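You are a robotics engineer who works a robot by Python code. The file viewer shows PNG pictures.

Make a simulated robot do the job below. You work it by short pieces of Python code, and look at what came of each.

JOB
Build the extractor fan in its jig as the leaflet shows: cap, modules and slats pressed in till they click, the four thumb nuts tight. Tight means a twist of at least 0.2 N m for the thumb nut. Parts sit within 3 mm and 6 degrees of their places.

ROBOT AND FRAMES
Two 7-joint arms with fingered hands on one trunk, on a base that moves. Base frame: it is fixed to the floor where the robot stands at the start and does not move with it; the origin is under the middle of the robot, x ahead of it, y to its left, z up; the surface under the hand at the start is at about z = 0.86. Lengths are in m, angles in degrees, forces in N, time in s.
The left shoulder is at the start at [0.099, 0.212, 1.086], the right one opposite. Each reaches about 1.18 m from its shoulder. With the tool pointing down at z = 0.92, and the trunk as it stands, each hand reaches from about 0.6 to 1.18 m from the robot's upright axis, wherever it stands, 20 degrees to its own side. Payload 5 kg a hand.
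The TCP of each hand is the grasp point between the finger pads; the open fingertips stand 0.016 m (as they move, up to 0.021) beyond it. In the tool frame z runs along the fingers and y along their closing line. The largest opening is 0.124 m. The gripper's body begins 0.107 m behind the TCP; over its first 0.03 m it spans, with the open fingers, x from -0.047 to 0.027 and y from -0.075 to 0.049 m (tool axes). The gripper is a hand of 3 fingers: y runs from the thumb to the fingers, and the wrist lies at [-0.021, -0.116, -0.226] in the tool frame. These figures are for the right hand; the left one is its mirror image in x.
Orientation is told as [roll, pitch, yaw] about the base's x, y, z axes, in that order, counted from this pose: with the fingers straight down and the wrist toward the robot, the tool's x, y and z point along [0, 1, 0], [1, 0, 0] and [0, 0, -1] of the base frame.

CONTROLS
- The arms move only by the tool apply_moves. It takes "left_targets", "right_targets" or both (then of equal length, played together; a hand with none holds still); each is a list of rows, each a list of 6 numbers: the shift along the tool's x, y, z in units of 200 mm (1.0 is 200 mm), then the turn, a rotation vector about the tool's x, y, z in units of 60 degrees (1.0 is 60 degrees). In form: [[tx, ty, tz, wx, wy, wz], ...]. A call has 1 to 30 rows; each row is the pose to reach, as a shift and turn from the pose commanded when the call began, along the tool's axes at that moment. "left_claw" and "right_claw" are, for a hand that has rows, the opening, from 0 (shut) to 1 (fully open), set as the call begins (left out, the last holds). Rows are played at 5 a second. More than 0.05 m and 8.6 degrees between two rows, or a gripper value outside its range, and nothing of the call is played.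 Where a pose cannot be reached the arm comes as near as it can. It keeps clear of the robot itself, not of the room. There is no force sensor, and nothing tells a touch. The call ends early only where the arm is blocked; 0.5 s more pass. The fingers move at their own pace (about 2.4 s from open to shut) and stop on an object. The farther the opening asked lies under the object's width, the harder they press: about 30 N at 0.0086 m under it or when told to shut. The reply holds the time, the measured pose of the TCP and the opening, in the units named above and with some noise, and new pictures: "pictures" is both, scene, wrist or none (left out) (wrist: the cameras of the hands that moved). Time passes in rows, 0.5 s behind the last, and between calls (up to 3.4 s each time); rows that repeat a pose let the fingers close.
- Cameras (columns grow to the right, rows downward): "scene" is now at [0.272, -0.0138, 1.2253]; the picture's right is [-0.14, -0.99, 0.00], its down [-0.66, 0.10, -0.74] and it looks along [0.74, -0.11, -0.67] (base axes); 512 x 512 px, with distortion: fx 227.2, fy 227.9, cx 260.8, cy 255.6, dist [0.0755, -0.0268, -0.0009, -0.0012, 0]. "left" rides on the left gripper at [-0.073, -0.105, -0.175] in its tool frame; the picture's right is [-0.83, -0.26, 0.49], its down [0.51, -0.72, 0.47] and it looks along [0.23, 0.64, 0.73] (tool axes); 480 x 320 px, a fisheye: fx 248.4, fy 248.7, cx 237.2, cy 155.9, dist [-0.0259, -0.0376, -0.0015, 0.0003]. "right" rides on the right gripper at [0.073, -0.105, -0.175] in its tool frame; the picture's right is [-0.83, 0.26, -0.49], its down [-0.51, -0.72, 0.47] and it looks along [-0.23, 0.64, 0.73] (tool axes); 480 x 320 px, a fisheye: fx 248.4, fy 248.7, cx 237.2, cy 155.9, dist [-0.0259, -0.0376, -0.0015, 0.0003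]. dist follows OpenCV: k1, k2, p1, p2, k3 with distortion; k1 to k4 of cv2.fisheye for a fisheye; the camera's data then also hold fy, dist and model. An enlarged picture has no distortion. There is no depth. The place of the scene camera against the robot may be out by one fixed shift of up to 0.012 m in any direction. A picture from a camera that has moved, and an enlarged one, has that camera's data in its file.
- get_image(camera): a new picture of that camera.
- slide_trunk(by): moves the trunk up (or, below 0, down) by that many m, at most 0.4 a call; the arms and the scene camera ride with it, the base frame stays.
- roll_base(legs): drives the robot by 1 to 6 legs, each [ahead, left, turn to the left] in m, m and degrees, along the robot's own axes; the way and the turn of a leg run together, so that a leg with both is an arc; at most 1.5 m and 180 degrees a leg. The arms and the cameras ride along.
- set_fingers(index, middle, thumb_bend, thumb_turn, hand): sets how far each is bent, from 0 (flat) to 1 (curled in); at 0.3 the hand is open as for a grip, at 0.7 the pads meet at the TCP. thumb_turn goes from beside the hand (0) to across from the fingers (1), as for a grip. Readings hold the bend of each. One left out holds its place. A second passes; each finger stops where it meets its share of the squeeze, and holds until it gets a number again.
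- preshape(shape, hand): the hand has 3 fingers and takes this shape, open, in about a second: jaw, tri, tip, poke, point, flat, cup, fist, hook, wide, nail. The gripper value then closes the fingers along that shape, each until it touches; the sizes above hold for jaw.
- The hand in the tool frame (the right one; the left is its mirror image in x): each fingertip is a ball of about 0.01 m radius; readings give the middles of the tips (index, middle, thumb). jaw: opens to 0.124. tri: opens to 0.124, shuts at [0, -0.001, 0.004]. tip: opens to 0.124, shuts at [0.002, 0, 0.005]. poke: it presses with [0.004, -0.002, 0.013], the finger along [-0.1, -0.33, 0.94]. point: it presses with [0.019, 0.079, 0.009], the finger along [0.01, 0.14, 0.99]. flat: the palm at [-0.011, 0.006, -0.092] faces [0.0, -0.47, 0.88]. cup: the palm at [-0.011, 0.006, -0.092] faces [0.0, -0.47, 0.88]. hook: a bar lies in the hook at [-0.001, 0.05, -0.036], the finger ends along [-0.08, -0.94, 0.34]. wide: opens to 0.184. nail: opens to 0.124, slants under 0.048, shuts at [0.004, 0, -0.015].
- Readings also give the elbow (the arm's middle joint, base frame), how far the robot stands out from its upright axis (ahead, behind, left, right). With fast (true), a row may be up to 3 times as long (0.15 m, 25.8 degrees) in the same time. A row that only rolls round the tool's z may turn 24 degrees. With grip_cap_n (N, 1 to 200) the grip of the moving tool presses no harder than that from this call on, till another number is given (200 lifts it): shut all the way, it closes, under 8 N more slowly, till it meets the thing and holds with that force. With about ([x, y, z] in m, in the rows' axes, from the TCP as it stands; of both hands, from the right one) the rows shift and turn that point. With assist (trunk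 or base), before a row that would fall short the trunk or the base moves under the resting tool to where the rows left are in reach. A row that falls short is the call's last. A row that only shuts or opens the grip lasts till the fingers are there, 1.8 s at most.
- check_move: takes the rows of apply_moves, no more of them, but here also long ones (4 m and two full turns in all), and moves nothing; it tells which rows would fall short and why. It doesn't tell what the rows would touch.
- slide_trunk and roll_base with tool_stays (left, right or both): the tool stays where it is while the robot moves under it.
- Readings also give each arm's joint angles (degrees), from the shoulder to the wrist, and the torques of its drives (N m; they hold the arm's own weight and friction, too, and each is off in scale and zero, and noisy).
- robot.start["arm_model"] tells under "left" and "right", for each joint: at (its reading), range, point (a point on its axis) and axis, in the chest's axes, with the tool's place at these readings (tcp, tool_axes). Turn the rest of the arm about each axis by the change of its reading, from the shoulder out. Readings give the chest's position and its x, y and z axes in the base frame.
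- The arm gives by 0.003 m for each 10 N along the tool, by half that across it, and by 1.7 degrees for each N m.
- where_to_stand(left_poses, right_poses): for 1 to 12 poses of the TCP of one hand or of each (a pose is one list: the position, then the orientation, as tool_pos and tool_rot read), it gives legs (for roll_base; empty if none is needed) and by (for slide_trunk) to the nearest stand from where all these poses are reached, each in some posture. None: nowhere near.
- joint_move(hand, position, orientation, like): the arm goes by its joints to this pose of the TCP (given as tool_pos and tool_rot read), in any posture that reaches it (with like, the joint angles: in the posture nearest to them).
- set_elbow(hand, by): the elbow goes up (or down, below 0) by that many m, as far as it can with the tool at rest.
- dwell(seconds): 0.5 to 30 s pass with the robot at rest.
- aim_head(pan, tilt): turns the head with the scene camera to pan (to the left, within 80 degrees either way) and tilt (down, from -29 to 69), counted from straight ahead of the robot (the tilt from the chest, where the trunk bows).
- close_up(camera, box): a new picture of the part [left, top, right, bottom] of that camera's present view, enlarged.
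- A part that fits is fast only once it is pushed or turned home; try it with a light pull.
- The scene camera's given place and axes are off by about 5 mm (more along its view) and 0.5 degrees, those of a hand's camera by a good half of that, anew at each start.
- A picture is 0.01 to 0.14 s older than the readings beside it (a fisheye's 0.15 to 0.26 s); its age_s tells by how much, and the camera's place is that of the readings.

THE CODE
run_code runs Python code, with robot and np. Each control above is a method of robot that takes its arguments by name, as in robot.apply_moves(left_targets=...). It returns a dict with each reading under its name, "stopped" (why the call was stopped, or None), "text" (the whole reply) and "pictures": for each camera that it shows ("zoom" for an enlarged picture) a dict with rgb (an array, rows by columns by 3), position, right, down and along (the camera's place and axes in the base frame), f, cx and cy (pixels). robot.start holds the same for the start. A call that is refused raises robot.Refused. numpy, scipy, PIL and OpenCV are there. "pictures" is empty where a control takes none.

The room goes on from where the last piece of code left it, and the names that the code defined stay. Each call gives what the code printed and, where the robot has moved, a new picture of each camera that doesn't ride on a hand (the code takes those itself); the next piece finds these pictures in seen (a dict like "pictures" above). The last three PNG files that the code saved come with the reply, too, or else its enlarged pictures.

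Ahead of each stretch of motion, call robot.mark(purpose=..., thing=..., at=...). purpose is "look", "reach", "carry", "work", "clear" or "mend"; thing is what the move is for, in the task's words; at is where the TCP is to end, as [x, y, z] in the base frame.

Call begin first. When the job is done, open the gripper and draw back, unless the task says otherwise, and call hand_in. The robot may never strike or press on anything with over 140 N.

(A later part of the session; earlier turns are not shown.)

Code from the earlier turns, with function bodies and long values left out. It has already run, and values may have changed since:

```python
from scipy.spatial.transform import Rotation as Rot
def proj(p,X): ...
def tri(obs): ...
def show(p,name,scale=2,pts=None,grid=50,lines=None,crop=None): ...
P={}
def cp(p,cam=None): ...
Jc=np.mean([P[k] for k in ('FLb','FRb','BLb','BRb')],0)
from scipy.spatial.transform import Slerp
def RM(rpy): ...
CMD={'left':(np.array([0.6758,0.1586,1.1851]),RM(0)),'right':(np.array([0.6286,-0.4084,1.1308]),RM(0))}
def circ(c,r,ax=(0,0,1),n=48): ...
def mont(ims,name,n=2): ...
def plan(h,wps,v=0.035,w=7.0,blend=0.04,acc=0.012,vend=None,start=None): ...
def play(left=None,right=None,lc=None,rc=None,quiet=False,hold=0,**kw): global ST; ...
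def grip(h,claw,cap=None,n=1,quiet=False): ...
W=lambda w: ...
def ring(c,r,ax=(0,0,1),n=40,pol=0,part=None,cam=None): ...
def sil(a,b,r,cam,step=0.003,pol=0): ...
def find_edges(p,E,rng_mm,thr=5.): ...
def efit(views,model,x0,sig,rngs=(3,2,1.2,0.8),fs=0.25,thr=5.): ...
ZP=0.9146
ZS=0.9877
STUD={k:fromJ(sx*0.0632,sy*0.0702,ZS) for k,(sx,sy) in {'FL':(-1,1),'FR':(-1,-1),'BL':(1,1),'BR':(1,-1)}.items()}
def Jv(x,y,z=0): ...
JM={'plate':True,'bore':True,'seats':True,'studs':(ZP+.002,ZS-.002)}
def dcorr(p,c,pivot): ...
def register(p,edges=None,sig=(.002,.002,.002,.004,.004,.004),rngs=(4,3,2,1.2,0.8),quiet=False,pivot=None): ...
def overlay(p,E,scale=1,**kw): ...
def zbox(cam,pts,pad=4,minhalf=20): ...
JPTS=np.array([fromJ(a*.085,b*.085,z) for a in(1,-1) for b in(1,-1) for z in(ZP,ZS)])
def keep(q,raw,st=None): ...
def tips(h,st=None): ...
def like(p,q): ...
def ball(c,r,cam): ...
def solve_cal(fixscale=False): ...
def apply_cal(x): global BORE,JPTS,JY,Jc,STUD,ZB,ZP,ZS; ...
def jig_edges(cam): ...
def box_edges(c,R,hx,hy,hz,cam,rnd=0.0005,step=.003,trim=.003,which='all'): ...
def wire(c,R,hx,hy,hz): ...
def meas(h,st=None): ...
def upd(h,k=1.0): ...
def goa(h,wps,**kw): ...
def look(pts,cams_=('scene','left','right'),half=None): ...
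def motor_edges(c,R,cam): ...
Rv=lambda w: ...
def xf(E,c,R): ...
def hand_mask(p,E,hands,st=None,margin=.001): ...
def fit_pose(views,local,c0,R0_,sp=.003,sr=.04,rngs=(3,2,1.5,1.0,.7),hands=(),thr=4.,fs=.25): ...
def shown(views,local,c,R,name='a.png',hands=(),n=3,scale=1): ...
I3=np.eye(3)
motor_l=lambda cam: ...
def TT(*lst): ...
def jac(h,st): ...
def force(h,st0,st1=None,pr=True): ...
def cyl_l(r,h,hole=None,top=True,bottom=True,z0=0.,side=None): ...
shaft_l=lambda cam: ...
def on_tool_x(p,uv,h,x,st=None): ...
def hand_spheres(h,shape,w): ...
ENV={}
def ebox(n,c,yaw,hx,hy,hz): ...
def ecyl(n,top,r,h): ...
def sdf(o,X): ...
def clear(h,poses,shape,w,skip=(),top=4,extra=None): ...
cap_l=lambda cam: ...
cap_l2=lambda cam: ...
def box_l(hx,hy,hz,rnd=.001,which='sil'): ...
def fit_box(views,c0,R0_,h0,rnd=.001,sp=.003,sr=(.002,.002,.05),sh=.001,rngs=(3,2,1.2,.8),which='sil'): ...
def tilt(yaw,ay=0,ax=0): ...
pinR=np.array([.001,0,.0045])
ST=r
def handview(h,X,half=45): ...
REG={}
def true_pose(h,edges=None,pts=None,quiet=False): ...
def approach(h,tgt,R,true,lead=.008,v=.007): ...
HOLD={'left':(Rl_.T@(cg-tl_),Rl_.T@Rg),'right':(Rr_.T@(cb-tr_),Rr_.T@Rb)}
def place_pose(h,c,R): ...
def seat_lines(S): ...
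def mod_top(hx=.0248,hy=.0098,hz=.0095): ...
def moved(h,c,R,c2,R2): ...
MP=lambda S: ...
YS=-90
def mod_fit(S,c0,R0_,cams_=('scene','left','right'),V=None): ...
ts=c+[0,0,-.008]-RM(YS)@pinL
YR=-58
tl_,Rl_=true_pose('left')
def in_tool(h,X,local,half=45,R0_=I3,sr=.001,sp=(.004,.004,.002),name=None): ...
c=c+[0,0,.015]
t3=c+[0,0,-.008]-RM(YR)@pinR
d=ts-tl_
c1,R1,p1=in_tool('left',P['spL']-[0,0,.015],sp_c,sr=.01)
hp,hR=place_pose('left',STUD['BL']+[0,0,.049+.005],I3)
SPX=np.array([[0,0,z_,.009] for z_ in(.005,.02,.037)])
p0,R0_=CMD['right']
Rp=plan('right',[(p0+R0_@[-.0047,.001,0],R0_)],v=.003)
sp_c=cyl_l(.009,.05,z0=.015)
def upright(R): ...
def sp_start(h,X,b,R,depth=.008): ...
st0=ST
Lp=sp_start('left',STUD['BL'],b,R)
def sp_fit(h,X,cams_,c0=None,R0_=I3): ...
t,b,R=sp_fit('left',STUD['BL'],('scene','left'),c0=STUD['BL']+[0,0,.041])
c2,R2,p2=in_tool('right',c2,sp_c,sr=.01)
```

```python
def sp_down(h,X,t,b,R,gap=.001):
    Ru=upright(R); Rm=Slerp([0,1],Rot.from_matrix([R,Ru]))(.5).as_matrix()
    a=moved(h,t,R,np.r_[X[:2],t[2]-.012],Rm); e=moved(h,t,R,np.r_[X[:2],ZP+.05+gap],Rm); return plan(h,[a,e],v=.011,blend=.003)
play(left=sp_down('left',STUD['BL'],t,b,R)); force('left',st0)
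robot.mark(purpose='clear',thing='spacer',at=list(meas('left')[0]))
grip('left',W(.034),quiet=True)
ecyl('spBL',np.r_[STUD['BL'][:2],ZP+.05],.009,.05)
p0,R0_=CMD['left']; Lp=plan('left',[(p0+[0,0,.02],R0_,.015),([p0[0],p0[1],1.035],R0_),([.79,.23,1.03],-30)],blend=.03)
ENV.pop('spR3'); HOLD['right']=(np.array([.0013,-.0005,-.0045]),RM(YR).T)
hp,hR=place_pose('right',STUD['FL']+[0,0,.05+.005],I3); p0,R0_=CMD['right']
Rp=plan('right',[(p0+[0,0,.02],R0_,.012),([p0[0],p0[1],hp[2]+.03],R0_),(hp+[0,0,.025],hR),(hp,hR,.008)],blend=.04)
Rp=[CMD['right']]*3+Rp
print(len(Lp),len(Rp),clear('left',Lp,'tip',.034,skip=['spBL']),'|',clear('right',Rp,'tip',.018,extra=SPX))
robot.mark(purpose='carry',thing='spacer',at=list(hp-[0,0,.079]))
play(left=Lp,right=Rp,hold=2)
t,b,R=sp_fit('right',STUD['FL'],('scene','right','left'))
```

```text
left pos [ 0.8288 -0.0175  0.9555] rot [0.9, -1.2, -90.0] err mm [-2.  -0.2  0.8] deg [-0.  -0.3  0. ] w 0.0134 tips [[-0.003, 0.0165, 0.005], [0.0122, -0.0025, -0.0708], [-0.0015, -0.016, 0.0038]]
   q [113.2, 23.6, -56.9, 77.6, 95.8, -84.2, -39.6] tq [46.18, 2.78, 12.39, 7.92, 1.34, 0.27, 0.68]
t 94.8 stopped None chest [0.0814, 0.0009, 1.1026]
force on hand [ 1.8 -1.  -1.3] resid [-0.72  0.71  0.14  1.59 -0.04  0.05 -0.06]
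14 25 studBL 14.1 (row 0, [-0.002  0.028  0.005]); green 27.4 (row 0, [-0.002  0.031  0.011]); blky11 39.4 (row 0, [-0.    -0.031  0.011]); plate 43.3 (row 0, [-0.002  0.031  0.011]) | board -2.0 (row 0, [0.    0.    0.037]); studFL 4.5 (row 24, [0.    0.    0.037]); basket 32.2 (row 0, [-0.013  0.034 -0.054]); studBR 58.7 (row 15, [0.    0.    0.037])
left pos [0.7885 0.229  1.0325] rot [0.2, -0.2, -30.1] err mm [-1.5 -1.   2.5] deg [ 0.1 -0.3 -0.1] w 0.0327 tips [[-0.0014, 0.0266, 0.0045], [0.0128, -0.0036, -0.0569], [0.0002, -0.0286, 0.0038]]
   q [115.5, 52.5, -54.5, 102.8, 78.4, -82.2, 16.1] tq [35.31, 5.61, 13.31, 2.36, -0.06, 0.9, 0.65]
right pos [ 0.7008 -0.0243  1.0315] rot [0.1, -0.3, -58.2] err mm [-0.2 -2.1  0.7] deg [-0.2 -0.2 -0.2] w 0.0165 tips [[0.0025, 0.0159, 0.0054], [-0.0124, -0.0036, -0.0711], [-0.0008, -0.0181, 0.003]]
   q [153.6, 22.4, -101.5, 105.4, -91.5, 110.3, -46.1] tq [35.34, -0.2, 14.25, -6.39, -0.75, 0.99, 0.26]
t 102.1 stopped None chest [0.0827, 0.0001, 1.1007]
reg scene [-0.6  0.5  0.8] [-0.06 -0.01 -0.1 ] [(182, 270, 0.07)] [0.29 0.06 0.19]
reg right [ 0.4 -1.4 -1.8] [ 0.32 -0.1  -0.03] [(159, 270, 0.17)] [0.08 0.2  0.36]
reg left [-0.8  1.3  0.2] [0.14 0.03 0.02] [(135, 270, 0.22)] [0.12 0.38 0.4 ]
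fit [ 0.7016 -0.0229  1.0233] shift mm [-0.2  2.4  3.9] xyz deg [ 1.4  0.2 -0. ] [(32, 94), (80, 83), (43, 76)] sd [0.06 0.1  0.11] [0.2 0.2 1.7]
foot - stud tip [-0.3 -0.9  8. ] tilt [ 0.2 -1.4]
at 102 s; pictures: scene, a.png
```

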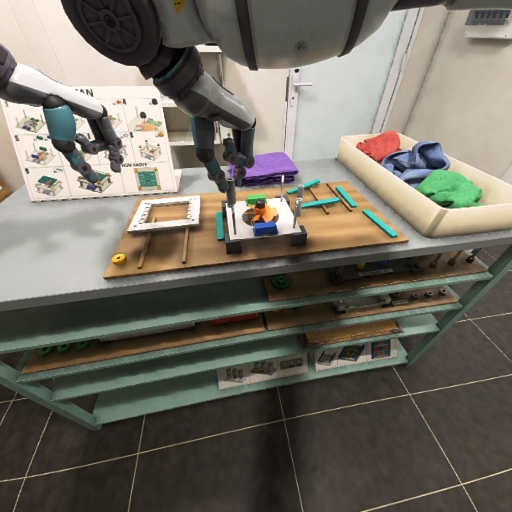

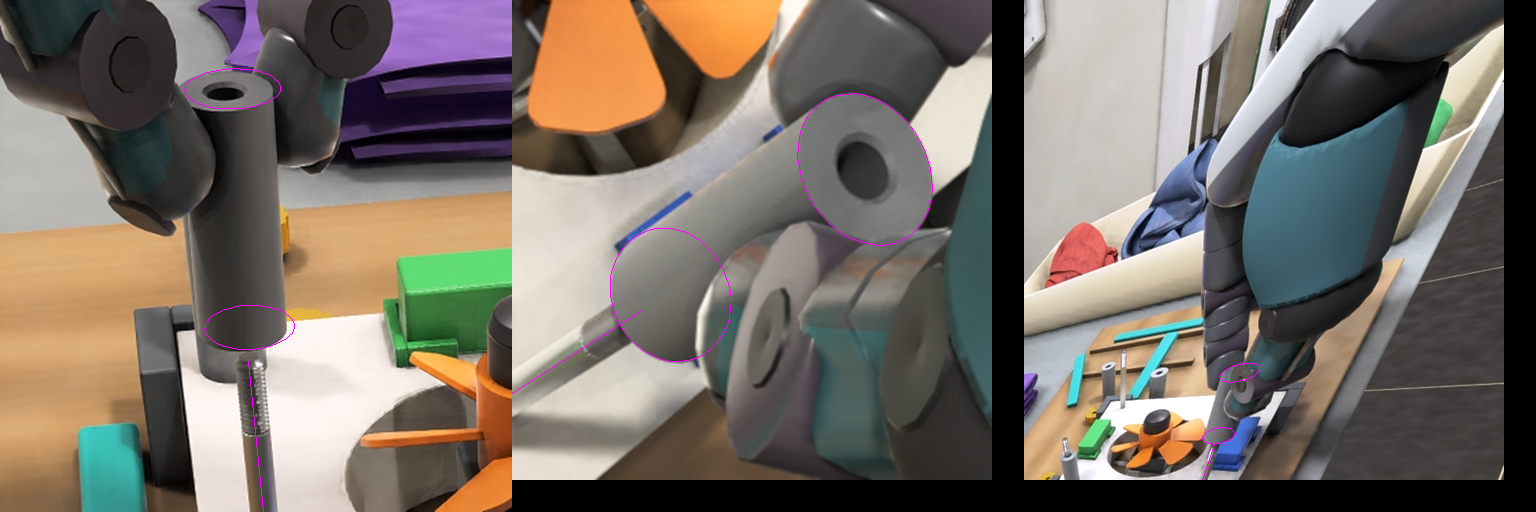

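```python
def sp_fit(h,X,cams_,c0=None,R0_=I3,V=None,rngs=(3,2,1.5,1.0,.7)):
    global VS
    if c0 is None: pos,Rh=true_pose(h,quiet=True); c0=pos+Rh@HOLD[h][0]
    VS=V=V or look([c0+[0,0,.008],c0-[0,0,.075],c0+[.012,.012,-.03],c0-[.012,.012,.03]],cams_,half=14)
    c,R=fit_pose(V,sp_c,c0-R0_[:,2]*.015,R0_,sr=.03,hands=[h],thr=3.,rngs=rngs); t=c+R[:,2]*.015; b=c-R[:,2]*.035; print('foot - stud tip',((b-X)*1000).round(1),'tilt',np.degrees(R[:2,2]).round(1))
    mont([show(p,None,1,lines=[circ(t,.009,R[:,2]),circ(b,.009,R[:,2]),[X-[0,0,.074],X]],grid=0) for p in V],'a.png',n=3); return t,b,R
V=look([t-[0,0,.004]+[0,0,.008],t-[0,0,.079],t+[.012,.012,-.034],t-[.012,.012,.034]],('scene','right'),half=14)
def tworays(V,X,dpx):
    return tri([(p,proj(p,X)[0]+d) for p,d in zip(V,dpx)])
t2,e=tworays(V,t,[(-6,3),(0,0)]); b2,e2=tworays(V,b,[(-9,1),(0,0)]); print(t2,e,b2,e2)
ax=(t2-b2)/np.linalg.norm(t2-b2)
t,b,R=sp_fit('right',STUD['FL'],None,c0=t2,R0_=Rv(np.cross([0,0,1],ax)),V=V,rngs=(1.2,.8,.6))
```

```text
reg scene [-0.6  0.5  0.8] [-0.06 -0.01 -0.1 ] [(181, 270, 0.07)] [0.29 0.06 0.19]
reg right [ 0.4 -1.4 -1.9] [ 0.34 -0.1  -0.03] [(159, 270, 0.17)] [0.08 0.2  0.36]
[ 0.7015 -0.0225  1.0383] [0.0006 0.0006] [ 0.7013 -0.0209  0.9888] [0.0008 0.0008]
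fit [ 0.7017 -0.0213  1.0229] shift mm [ 0.2  0.7 -0.3] xyz deg [1.4 0.3 0. ] [(85, 90), (39, 81)] sd [0.08 0.07 0.09] [0.2 0.2 1.7]
foot - stud tip [-0.3  0.6  7.7] tilt [ 0.3 -1.4]
at 102 s; pictures: a.png
```

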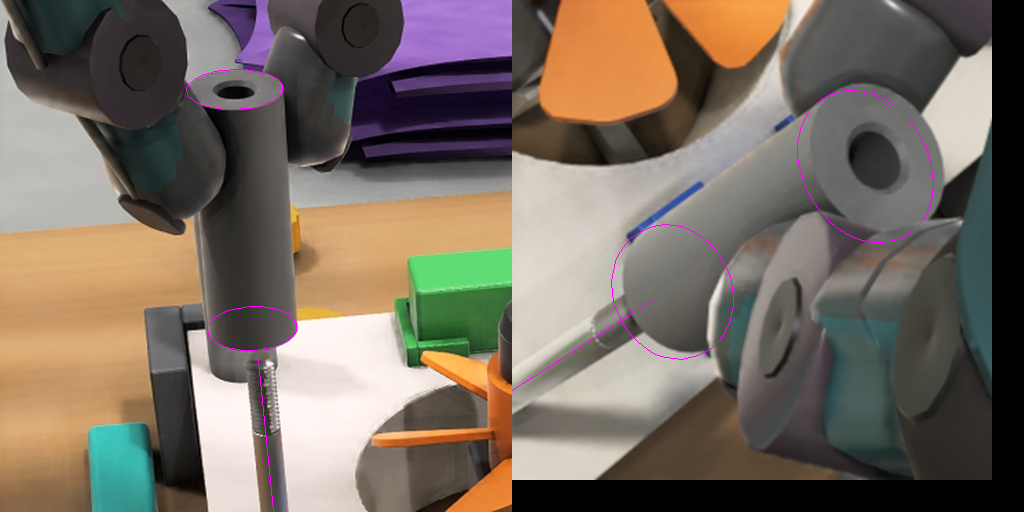

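```python
st0=ST; play(right=sp_start('right',STUD['FL'],b,R,depth=.009)); force('right',st0)
t,b,R=sp_fit('right',STUD['FL'],('scene','right'),c0=STUD['FL']+[0,0,.041])
```

```text
right pos [ 0.7008 -0.022   1.0135] rot [-0.2, -1.3, -58.2] err mm [-0.3 -0.2 -0.6] deg [ 0.2 -0.2 -0.2] w 0.0169 tips [[0.0025, 0.0159, 0.0054], [-0.0124, -0.0036, -0.0711], [-0.0008, -0.0181, 0.003]]
   q [154.9, 21.2, -105.7, 106.3, -91.1, 107.3, -44.5] tq [35.43, -0.24, 13.84, -6.54, -0.71, 0.87, 0.35]
t 103.7 stopped None chest [0.0813, 0.0003, 1.1043]
force on hand [-0.4 -0.2  0.7] resid [ 0.48  0.03 -0.18 -0.14  0.06 -0.01  0.08]
reg scene [-0.6  0.5  0.9] [-0.06  0.01 -0.09] [(183, 270, 0.07)] [0.28 0.06 0.19]
reg right [-0.8 -0.9 -2.1] [ 0.3   0.02 -0.02] [(138, 270, 0.16)] [0.08 0.22 0.35]
fit [ 0.7004 -0.0205  1.0052] shift mm [-1.4  0.6 -1.1] xyz deg [-0.4 -2.2  0. ] [(90, 93), (37, 79)] sd [0.08 0.07 0.1 ] [0.2 0.2 1.7]
foot - stud tip [ -0.1   0.4 -10.1] tilt [-2.2  0.4]
at 104 s; pictures: scene, a.png
```

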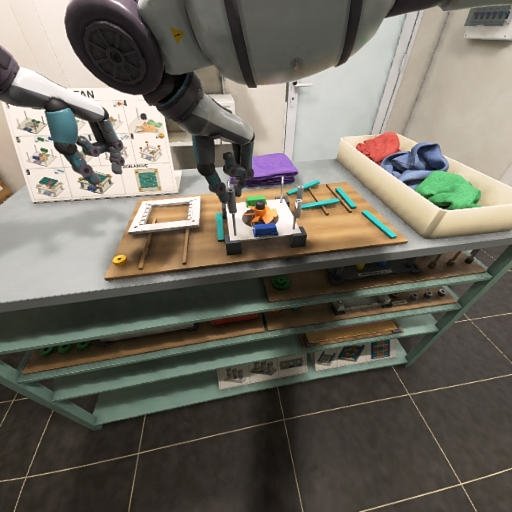

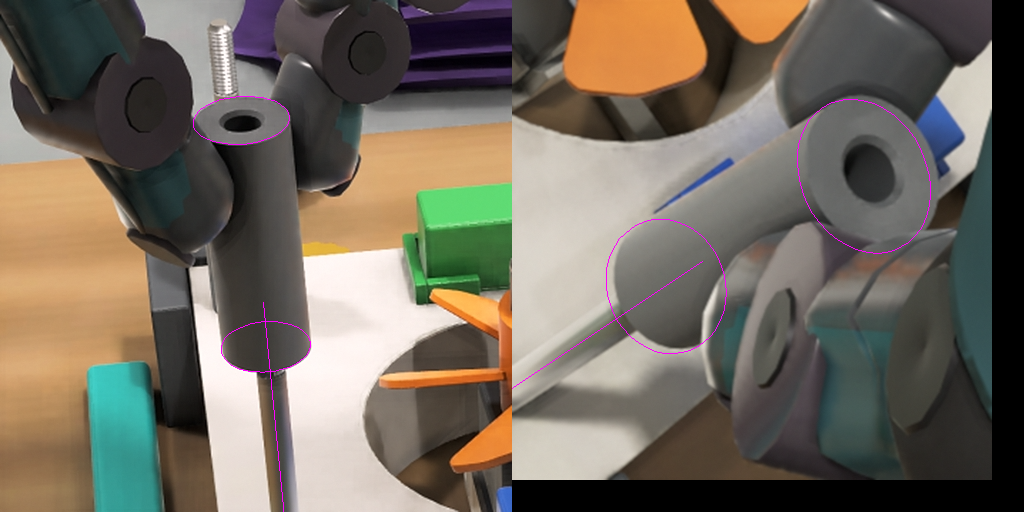

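```python
play(right=sp_down('right',STUD['FL'],t,b,R)); force('right',st0)
robot.mark(purpose='clear',thing='spacer',at=list(meas('right')[0]))
grip('right',W(.032),quiet=True)
ecyl('spFL',np.r_[STUD['FL'][:2],ZP+.05],.009,.05)
for y in(-58,-40,-25):
    t1=P['spR1']+[0,0,-.007]-RM(y)@pinR; print(y,clear('right',[(t1+[0,0,z_],y) for z_ in(0,.01,.02,.04,.06)],'tip',.032,skip=['spR1'],top=3))
```

```text
right pos [ 0.7025 -0.0228  0.9491] rot [-1.3, -0.6, -58.1] err mm [-0.5 -0.3 -2.2] deg [-0.   0.  -0.1] w 0.017 tips [[0.0025, 0.0159, 0.0054], [-0.0124, -0.0036, -0.0711], [-0.0005, -0.017, 0.003]]
   q [150.7, 20.7, -108.5, 107.3, -93.8, 104.4, -42.0] tq [36.07, 0.56, 13.78, -4.83, -0.59, 0.82, 0.31]
t 105.3 stopped None chest [0.0816, 0.0001, 1.1053]
force on hand [ 0.4 -0.2  0.7] resid [ 1.21  0.99 -0.29  1.27 -0.01 -0.09  0.08]
-58 plate -1.3 (row 0, [ 0.    -0.03   0.011]); blky1-1 26.8 (row 0, [ 0.    -0.027  0.004]); board 29.4 (row 0, [ 0.    -0.03   0.011])
-40 plate 4.4 (row 0, [ 0.    -0.029  0.009]); blky1-1 25.4 (row 0, [0.002 0.027 0.005]); board 29.4 (row 0, [ 0.    -0.03   0.011])
-25 plate 9.9 (row 0, [ 0.    -0.027  0.004]); blky1-1 19.5 (row 0, [0.002 0.027 0.005]); spR2 27.5 (row 0, [ 0.005  0.038 -0.022])
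at 107 s; pictures: scene
```

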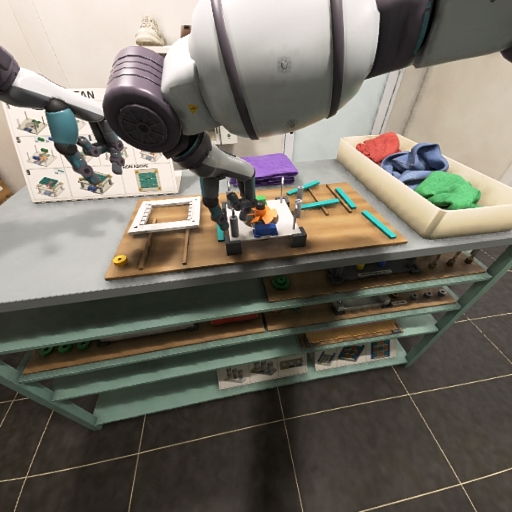

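```python
def sp_reach(k,yaw):
    t1=P[k]+[0,0,-.007]-RM(yaw)@pinR; p0,R0_=CMD['right']
    Rp=plan('right',[(p0+[0,0,.02],R0_,.015),([p0[0],p0[1],1.03],R0_),([t1[0],t1[1],1.03],yaw),(t1+[0,0,.03],yaw,.025),(t1,yaw,.007)],blend=.035)
    print(len(Rp),clear('right',Rp,'tip',.033,skip=[k,'spFL','spFR']))
    robot.mark(purpose='reach',thing='spacer',at=list(t1))
    play(right=Rp,hold=1)
    tr_,Rr_=true_pose('right'); p=like(handview('right',P[k]-[0,0,.015],45),REG['right'])
    c,R=fit_pose([p],sp_c,P[k]-[0,0,.015],I3,sp=np.array([.003,.003,.0005]),sr=.001,hands=['right']); c=c+[0,0,.015]
    d=c+[0,0,-.007]-RM(yaw)@pinR-tr_; print('to go',d*1000)
    mont([show(p,None,1,lines=[circ(c,.009),circ(c-[0,0,.05],.009)])],'a.png'); return d
d=sp_reach('spR1',-32)
```

```text
18 plate 7.1 (row 17, [ 0.    -0.028  0.006]); studFL 11.6 (row 0, [ 0.    -0.027  0.004]); blky1-1 22.6 (row 17, [0.002 0.027 0.005]); spR2 27.6 (row 17, [ 0.005  0.038 -0.022])
right pos [ 0.8066 -0.205   0.9203] rot [0.0, 0.0, -32.0] err mm [-0.9 -0.1  1.1] deg [ 0.  0. -0.] w 0.0324 tips [[0.0019, 0.0265, 0.0048], [-0.0129, -0.0041, -0.0575], [0.0002, -0.0269, 0.0039]]
   q [145.5, 44.4, -108.8, 107.3, -115.2, 84.2, -83.5] tq [34.96, -4.64, 15.9, -3.76, -1.08, 0.21, 0.3]
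t 110.8 stopped None chest [0.0821, -0.0, 1.1039]
reg right [-1.  -0.3 -0.5] [ 0.42 -0.16  0.07] [(159, 270, 0.14)] [0.07 0.07 0.12]
  true-read mm [-0.9 -0.4 -1.3]
fit [ 0.8083 -0.2042  0.9068] shift mm [ 0.3 -0.1  0.1] xyz deg [0. 0. 0.] [(94, 105)] sd [0.13 0.26 0.41] [0.1 0.1 0.1]
to go [2.0652 0.3853 0.2554]
at 111 s; pictures: scene, a.png
```

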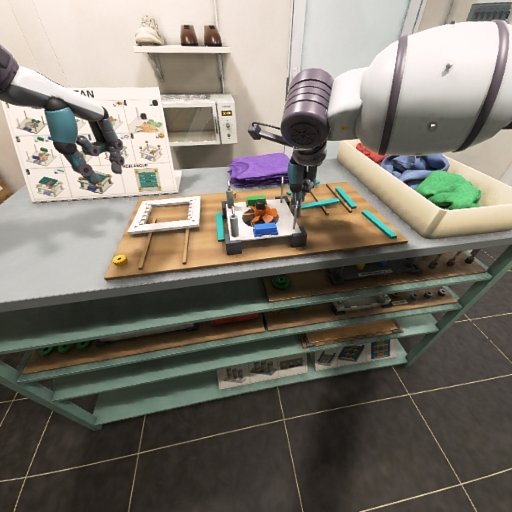

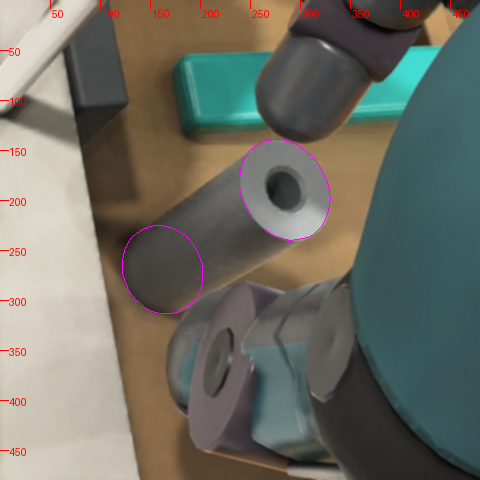

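```python
def sp_take(k,d,stud,yaw=-58):
    p0,R0_=CMD['right']; p0=p0+d*.65
    play(right=[(p0,R0_)]*2,quiet=True)
    grip('right',W(.010),cap=10)
    ENV.pop(k); HOLD['right']=(np.array([.0013,-.0003,-.003]),RM(yaw).T)
    hp,hR=place_pose('right',STUD[stud]+[0,0,.05+.005],I3)
    Rp=plan('right',[(p0+[0,0,.02],R0_,.012),([p0[0],p0[1],hp[2]+.018],R0_),(hp+[0,0,.018],hR,.025),(hp,hR,.008)],blend=.025)
    print(len(Rp),clear('right',Rp,'tip',.018,extra=SPX))
    robot.mark(purpose='carry',thing='spacer',at=list(hp-[0,0,.079]))
    play(right=Rp,hold=2)
    return sp_fit('right',STUD[stud],('scene','right'))
t,b,R=sp_take('spR1',d,'FR')
```

```text
right pos [ 0.8088 -0.2049  0.9195] rot [0.0, 0.0, -32.1] err mm [ 0.  -0.3  0.1] deg [ 0.   0.  -0.1] w 0.0132 tips [[0.0034, 0.0148, 0.0045], [-0.0131, -0.0032, -0.0653], [-0.0018, -0.0182, 0.0027]]
   q [145.4, 44.3, -108.7, 107.0, -115.2, 84.2, -83.6] tq [35.62, -5.24, 16.0, -3.95, -1.08, 0.3, 0.28]
t 112.8 stopped None chest [0.082, -0.0001, 1.104]
14 studFR 6.0 (row 13, [0.    0.    0.037]); board 10.5 (row 0, [0.    0.    0.037]); plate 15.2 (row 0, [ 0.    -0.022  0.011]); blky1-1 19.3 (row 0, [0.    0.    0.037])
right pos [ 0.7041 -0.164   1.0331] rot [-0.1, 0.1, -57.7] err mm [0.1 0.1 0.8] deg [0.  0.1 0.3] w 0.0131 tips [[0.0034, 0.0148, 0.0045], [-0.013, -0.0035, -0.0708], [0.0012, -0.0183, 0.003]]
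   q [155.0, 38.7, -104.1, 112.9, -97.3, 108.3, -55.6] tq [33.28, -4.64, 14.03, -6.31, -0.91, 0.74, 0.29]
t 116.3 stopped None chest [0.0819, -0.0002, 1.1037]
reg scene [-0.4  0.5  0.8] [-0.08  0.   -0.06] [(178, 270, 0.08)] [0.28 0.06 0.19]
reg right [-2.1 -0.3 -2. ] [ 0.25 -0.35 -0.02] [(167, 270, 0.2)] [0.08 0.06 0.23]
fit [ 0.7045 -0.165   1.0171] shift mm [ 2.4 -1.1 -1.3] xyz deg [-0.8  0.2 -0. ] [(38, 93), (54, 70)] sd [0.08 0.13 0.19] [0.3 0.2 1.7]
foot - stud tip [-0.6 -2.4  1.8] tilt [0.2 0.8]
at 116 s; pictures: scene, a.png
```

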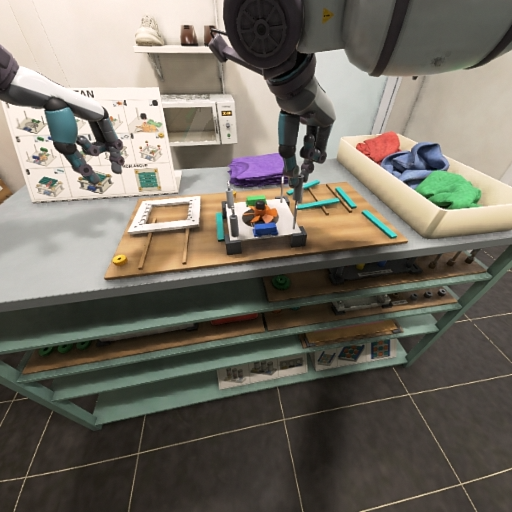

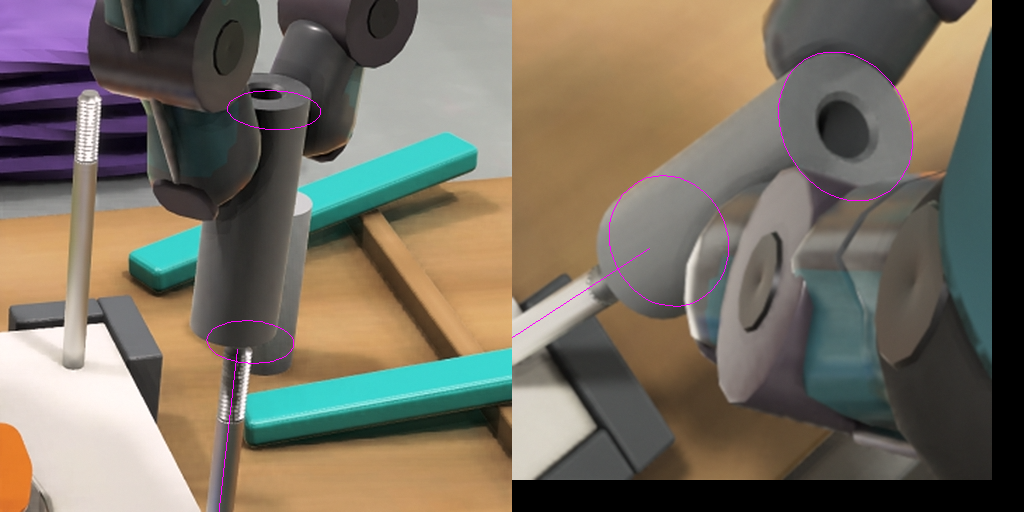

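```python
def sp_manual(h,X,tops,feet):
    t2,e=tri(list(zip(VS,tops))); b2,e2=tri(list(zip(VS,feet))); print('manual',t2,(e*1000).round(1),((b2-X)*1000).round(1),(e2*1000).round(1),np.linalg.norm(t2-b2))
    ax=(t2-b2)/np.linalg.norm(t2-b2)
    return sp_fit(h,X,None,c0=t2,R0_=Rv(np.cross([0,0,1],ax)),V=VS,rngs=(1.2,.8,.6))
t,b,R=sp_manual('right',STUD['FR'],[(264,93),(334,126)],[(235,327),(145,252)])
```

```text
manual [ 0.7046 -0.1623  1.0356] [0.1 0.1] [-0.8  1.8  5.5] [0.5 0.5] 0.04982721965225025
fit [ 0.7044 -0.1618  1.0211] shift mm [-0.   0.2  0.5] xyz deg [1.1 0.4 0. ] [(81, 87), (75, 77)] sd [0.07 0.09 0.11] [0.2 0.2 1.7]
foot - stud tip [-0.8  2.   5.8] tilt [ 0.4 -1.1]
at 116 s; pictures: a.png
```

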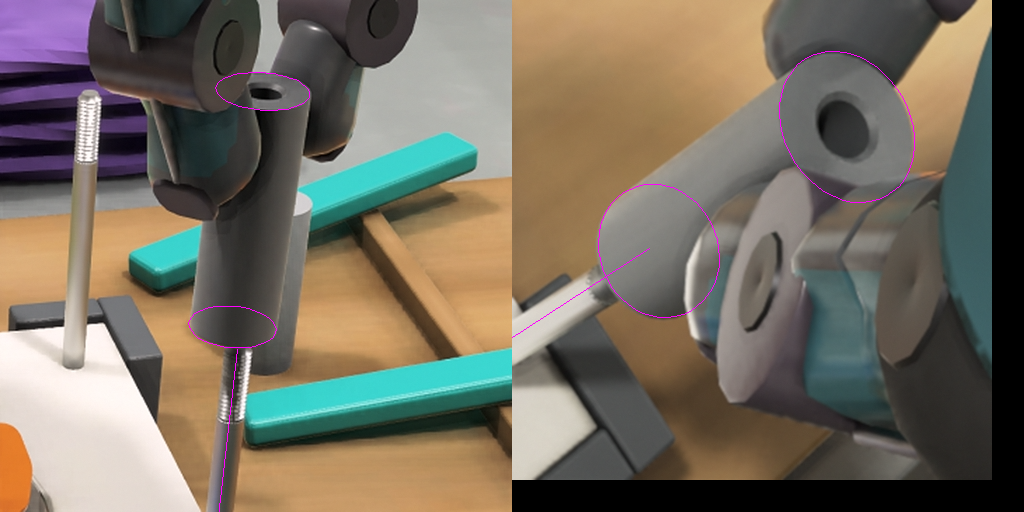

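```python
st0=ST; play(right=sp_start('right',STUD['FR'],b,R,depth=.009)); force('right',st0)
t,b,R=sp_fit('right',STUD['FR'],('scene','right'),c0=STUD['FR']+[0,0,.0405],rngs=(2,1.5,1,.7))
```

```text
right pos [ 0.7043 -0.1667  1.0183] rot [-0.4, -1.0, -58.2] err mm [-0.1 -1.5  0.8] deg [-0.   0.2 -0.2] w 0.0144 tips [[0.0027, 0.0136, 0.0048], [-0.013, -0.0035, -0.0708], [-0.001, -0.0177, 0.0027]]
   q [154.1, 38.4, -104.9, 113.7, -98.5, 108.5, -54.0] tq [33.41, -4.3, 14.37, -5.33, -0.95, 0.8, 0.36]
t 117.6 stopped None chest [0.082, -0.0002, 1.1037]
force on hand [ 0.3 -0.  -0.6] resid [-0.2   0.35  0.11  0.97 -0.04  0.01  0.07]
reg scene [-0.4  0.6  0.9] [-0.09  0.01 -0.05] [(166, 270, 0.08)] [0.28 0.06 0.2 ]
reg right [-0.7 -0.5  0.7] [ 0.3  -0.28  0.12] [(157, 270, 0.21)] [0.08 0.06 0.23]
fit [ 0.7033 -0.1626  1.0067] shift mm [-1.6  0.5  0.9] xyz deg [-0.4 -1.   0. ] [(72, 83), (53, 79)] sd [0.08 0.09 0.12] [0.3 0.2 1.7]
foot - stud tip [-1.   0.3 -8.6] tilt [-1.   0.4]
at 118 s; pictures: scene, a.png
```

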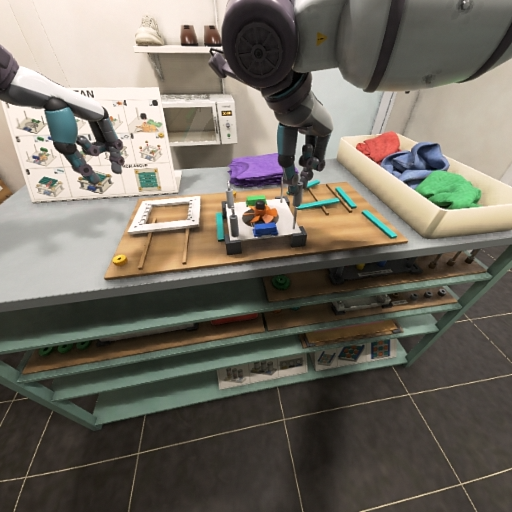

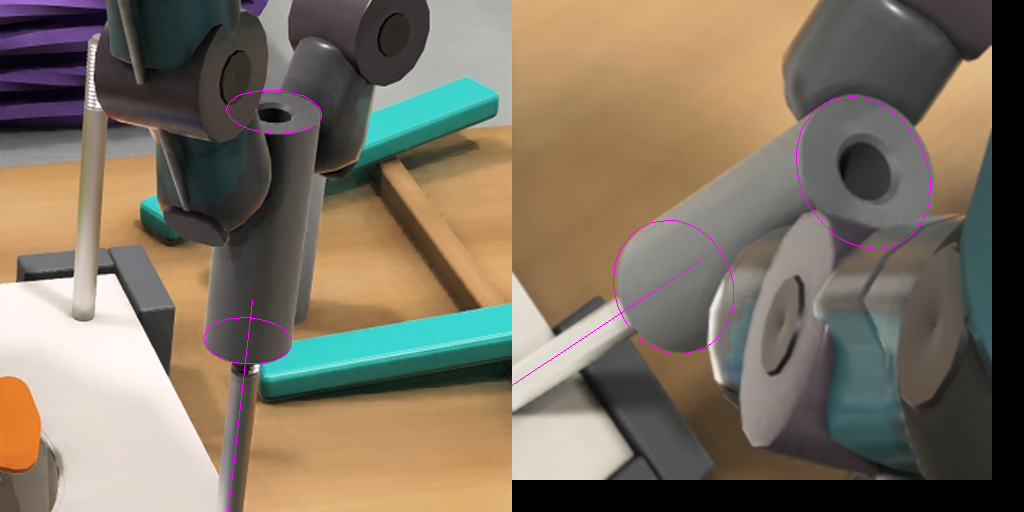

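```python
play(right=sp_down('right',STUD['FR'],t,b,R,gap=.002)); force('right',st0)
robot.mark(purpose='clear',thing='spacer',at=list(meas('right')[0]))
grip('right',W(.032),quiet=True)
ecyl('spFR',np.r_[STUD['FR'][:2],ZP+.05],.009,.05)
d=sp_reach('spR2',-58)
```

```text
right pos [ 0.7058 -0.1665  0.9526] rot [-0.7, -0.6, -58.2] err mm [-0.5 -0.7 -1.5] deg [-0.   0.1 -0.2] w 0.0147 tips [[0.0027, 0.0136, 0.0048], [-0.013, -0.0035, -0.0708], [-0.001, -0.0177, 0.0027]]
   q [150.5, 38.2, -107.9, 115.2, -101.8, 105.3, -50.9] tq [33.76, -3.51, 14.48, -4.96, -1.14, 0.77, 0.38]
t 119.5 stopped None chest [0.0821, 0.0012, 1.0999]
force on hand [-0.3  0.1 -0.9] resid [-0.09  1.04  0.11  1.58 -0.08 -0.03  0.07]
17 studFR 10.5 (row 0, [ 0.    -0.027  0.004]); blky1-1 14.6 (row 16, [ 0.    -0.027  0.004]); blkx1-1 20.1 (row 16, [ 0.    -0.031 -0.005]); studBR 21.1 (row 16, [ 0.    -0.047 -0.065])
right pos [ 0.8833 -0.2337  0.9205] rot [0.0, 0.0, -57.9] err mm [-0.4 -1.8  1.1] deg [0.  0.  0.1] w 0.0328 tips [[0.0023, 0.0254, 0.0048], [-0.0136, -0.005, -0.0574], [-0.0003, -0.0274, 0.0028]]
   q [143.6, 34.8, -109.9, 88.2, -110.2, 93.2, -70.7] tq [40.91, -3.36, 15.08, -4.44, -1.13, 0.46, 0.35]
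t 125.0 stopped None chest [0.0815, 0.0005, 1.1032]
reg right [-0.5  0.8  0.7] [ 0.08  0.03 -0.05] [(67, 270, 0.06)] [0.26 0.19 0.53]
  true-read mm [-0.6  0.7  0.4]
fit [ 0.885  -0.2311  0.9067] shift mm [ 0.4  0.2 -0.2] xyz deg [-0.  0.  0.] [(96, 102)] sd [0.06 0.28 0.41] [0.1 0.1 0.1]
to go [ 1.4587  1.3604 -1.7103]
at 125 s; pictures: scene, a.png
```

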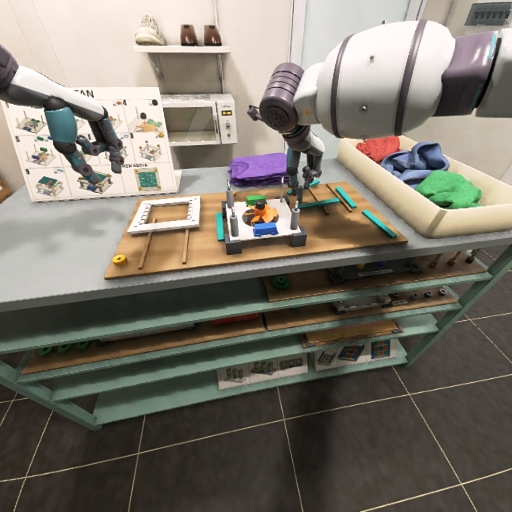

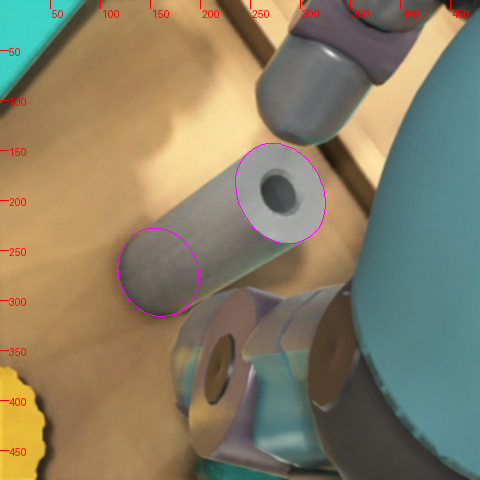

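```python
t,b,R=sp_take('spR2',d,'BR')
```

```text
right pos [ 0.8842 -0.233   0.92  ] rot [0.1, 0.0, -57.9] err mm [-0.4 -2.   1.7] deg [ 0.1 -0.1  0.1] w 0.018 tips [[0.0033, 0.0162, 0.0049], [-0.0122, -0.0044, -0.057], [-0.0005, -0.0194, 0.0027]]
   q [143.5, 34.7, -109.9, 88.0, -110.2, 93.2, -70.7] tq [40.46, -3.35, 15.07, -4.25, -1.0, 0.41, 0.34]
t 126.5 stopped None chest [0.0813, 0.0006, 1.1032]
12 studBR 6.0 (row 11, [0.    0.    0.037]); board 9.4 (row 0, [0.    0.    0.037]); blky1-1 22.9 (row 0, [ 0.    -0.022  0.011]); blkx1-1 29.1 (row 0, [ 0.    -0.022  0.011])
right pos [ 0.8316 -0.1625  1.032 ] rot [0.1, -0.1, -57.9] err mm [-0.3 -1.2 -0.3] deg [-0.  -0.1  0.1] w 0.0165 tips [[0.0036, 0.0147, 0.0051], [-0.0119, -0.0034, -0.0713], [-0.0001, -0.017, 0.0031]]
   q [151.6, 31.3, -105.9, 92.6, -102.3, 102.8, -67.5] tq [39.3, -3.1, 14.85, -6.24, -0.89, 0.56, 0.23]
t 129.5 stopped None chest [0.0822, 0.0004, 1.1022]
reg scene [-0.3  0.6  0.9] [-0.06  0.04 -0.05] [(147, 270, 0.08)] [0.34 0.06 0.23]
reg right [-0.9 -1.1 -3.3] [ 0.24 -0.42  0.24] [(155, 270, 0.16)] [0.08 0.07 0.26]
fit [ 0.8307 -0.1596  1.0177] shift mm [-0.2  3.3  0.8] xyz deg [ 0.2  0.4 -0. ] [(62, 87), (41, 75)] sd [0.08 0.1  0.16] [0.3 0.3 1.7]
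foot - stud tip [-2.4  0.9  2.5] tilt [ 0.4 -0.2]
at 130 s; pictures: scene, a.png
```

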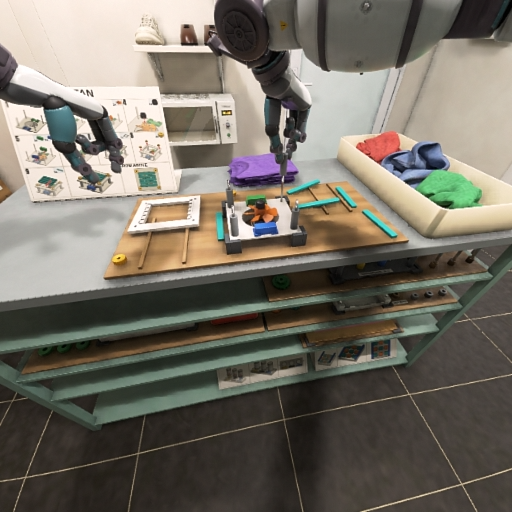

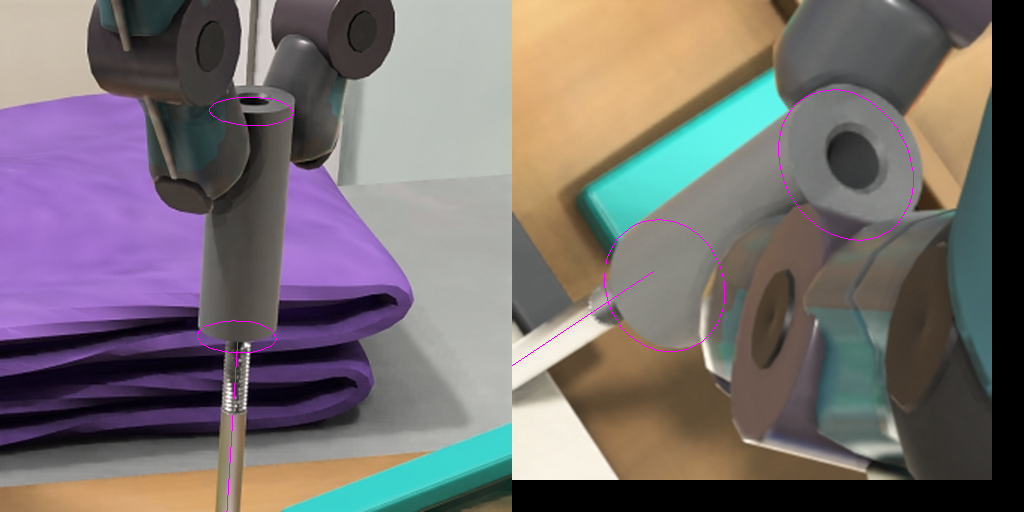

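```python
t,b,R=sp_manual('right',STUD['BR'],[(253,100),(855-512,159)],[(238,326),(672-512,281)])
```

```text
manual [ 0.8308 -0.1596  1.035 ] [0.2 0.2] [-2.4  0.9  4.9] [0.2 0.2] 0.04975640966773026
fit [ 0.8307 -0.1595  1.0203] shift mm [0.1 0.1 0.4] xyz deg [0.3 0.4 0. ] [(83, 86), (70, 75)] sd [0.07 0.08 0.1 ] [0.2 0.2 1.7]
foot - stud tip [-2.3  1.1  5.1] tilt [ 0.4 -0.3]
at 130 s; pictures: a.png
```

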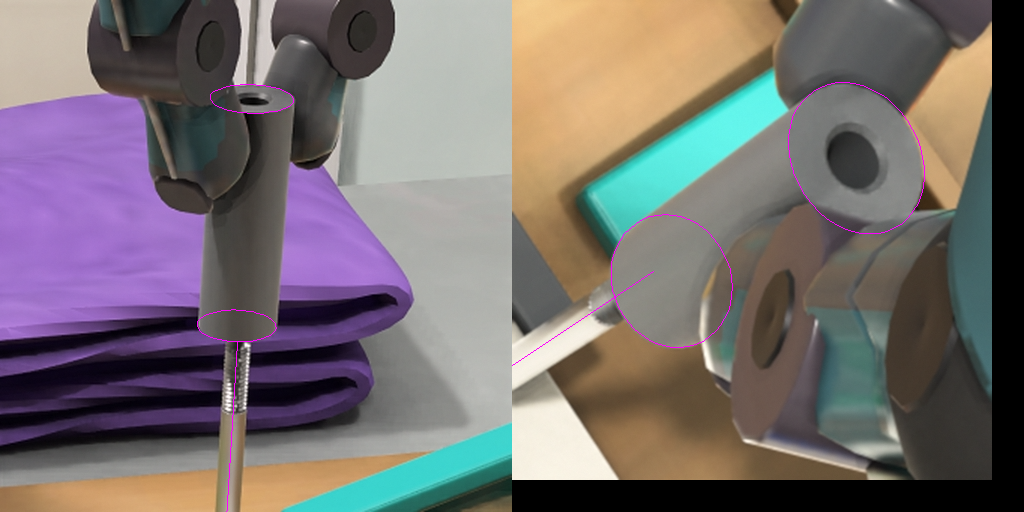

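```python
st0=ST; play(right=sp_start('right',STUD['BR'],b,R,depth=.009)); force('right',st0)
t,b,R=sp_fit('right',STUD['BR'],('scene','right'),c0=STUD['BR']+[0,0,.0415],rngs=(2,1.5,1,.7))
```

```text
right pos [ 0.8344 -0.1637  1.0179] rot [0.2, -0.7, -57.9] err mm [ 0.5 -1.6 -0.4] deg [-0.1 -0.2  0.1] w 0.0165 tips [[0.0036, 0.0147, 0.0051], [-0.0119, -0.0034, -0.0713], [-0.0001, -0.017, 0.0031]]
   q [150.8, 31.3, -106.4, 93.2, -103.5, 102.2, -66.6] tq [39.07, -2.67, 14.5, -5.7, -1.08, 0.56, 0.29]
t 130.8 stopped None chest [0.0823, 0.0004, 1.1022]
force on hand [-0.7  0.5  0.4] resid [ 0.02  0.11 -0.04  0.81 -0.05  0.01  0.04]
reg scene [-0.4  0.5  0.9] [-0.08  0.04 -0.08] [(147, 270, 0.08)] [0.35 0.06 0.24]
reg right [ 0.1 -0.2 -1.1] [ 0.29 -0.4   0.14] [(142, 270, 0.15)] [0.08 0.08 0.26]
fit [ 0.8329 -0.1607  1.0069] shift mm [ 0.1 -0.4  0.1] xyz deg [-0.2  0.  -0. ] [(84, 86), (44, 73)] sd [0.08 0.08 0.09] [0.2 0.2 1.7]
foot - stud tip [ 0.1 -0.5 -8.4] tilt [0.  0.2]
at 131 s; pictures: scene, a.png
```

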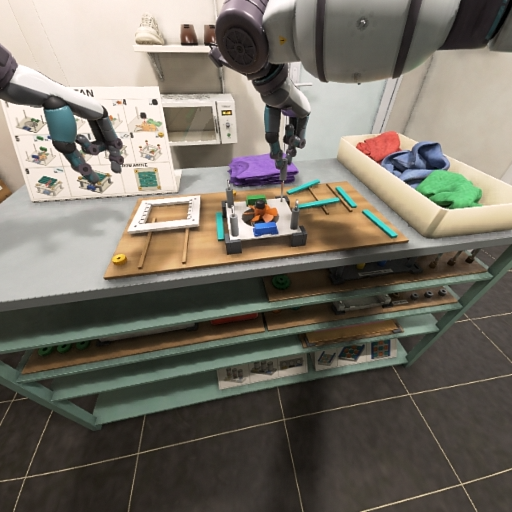

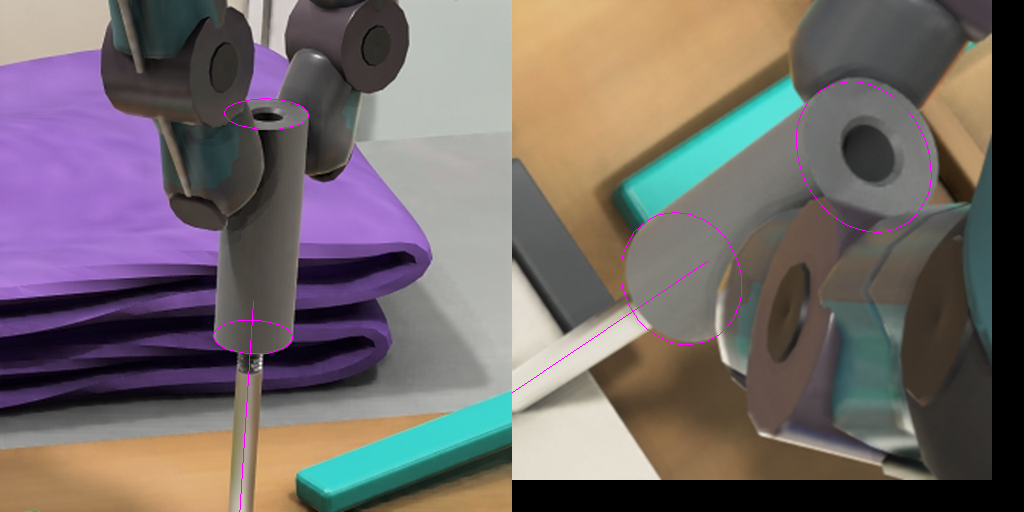

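```python
play(right=sp_down('right',STUD['BR'],t,b,R,gap=.002)); force('right',st0)
robot.mark(purpose='clear',thing='spacer',at=list(meas('right')[0]))
grip('right',W(.036),quiet=True)
ecyl('spBR',np.r_[STUD['BR'][:2],ZP+.05],.009,.05)
JM['studs']=(ZP+.053,ZS-.002)
_je2=jig_edges
def jig_edges(cam):
    E=[_je2(cam)]
    for k,X in STUD.items(): E.append(sil([*X[:2],ZP+.002],[*X[:2],ZP+.048],.009,np.array(cam),step=.006))
    return np.vstack(E)
def register(p,edges=None,sig=(.002,.002,.002,.003,.003,.003),rngs=(4,3,2,1.2,0.8),quiet=False,pivot=None):
    p0=cp(p); E=(edges or jig_edges)(p0['position']); pivot=Jc if pivot is None else pivot
    def model(x,i):
        E2=E.copy(); E2[:,:3]+=E[:,6:9]*E[:,9:10]*x[6]; return dcorr(p0,x[:6],pivot),E2
    x,info,sd=efit([p],model,np.zeros(7),list(sig)+[.0003],rngs)
    q=dcorr(p0,x[:6],pivot); q['reg']=x[:6]
    if not quiet: print('reg',p['cam'],(x[:3]*1000).round(1),np.degrees(x[3:6]).round(2),'bias %.2f'%(x[6]*1000),info,(sd[:3]*1000).round(2))
    return q
qs=register(zbox('scene',JPTS)); ql=register(zbox('left',JPTS)); qr=register(zbox('right',JPTS))
fc=np.mean([P[k] for k in('fFL','fFR','fBL','fBR')],0); print(fc,[P[k] for k in('fFL','fFR','fBL','fBR')])
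FP=[P[k] for k in('oFL','oFR','oBL','oBR')]
FS=like(zbox('scene',FP),qs); FLv=like(zbox('left',FP),ql)
mont([show(p,None,1,pts=[P[k] for k in('fFL','fFR','fBL','fBR')]+FP) for p in(FS,FLv)],'a.png')
```

```text
right pos [ 0.8325 -0.1626  0.9562] rot [0.5, -0.4, -58.0] err mm [-1.3 -0.9  1.5] deg [ 0.2 -0.2  0. ] w 0.0176 tips [[0.0036, 0.0147, 0.0051], [-0.0119, -0.0034, -0.0713], [0.0004, -0.0171, 0.0022]]
   q [147.6, 31.9, -108.8, 95.6, -105.8, 98.9, -62.7] tq [39.15, -2.82, 14.89, -4.54, -0.95, 0.62, 0.29]
t 132.8 stopped None chest [0.083, 0.0001, 1.1005]
force on hand [ 0.3 -0.  -0.1] resid [-0.2   0.31 -0.01  1.61 -0.11  0.02  0.07]
reg scene [0.5 0.4 0.4] [-0.04  0.03 -0.  ] bias -0.19 [(163, 222, 0.07)] [0.33 0.06 0.23]
reg left [-0.7  1.5  0.1] [ 0.01  0.07 -0.01] bias 0.22 [(137, 222, 0.15)] [0.11 0.31 0.33]
reg right [-1.6 -0.1 -2.3] [ 0.07  0.03 -0.2 ] bias -0.05 [(109, 222, 0.14)] [0.09 0.08 0.23]
[0.8622 0.1553 0.8863] [array([0.797 , 0.225 , 0.8879]), array([0.7999, 0.0833, 0.8909]), array([0.9246, 0.2274, 0.8816]), array([0.9274, 0.0856, 0.8849])]
at 135 s; pictures: scene, a.png
```

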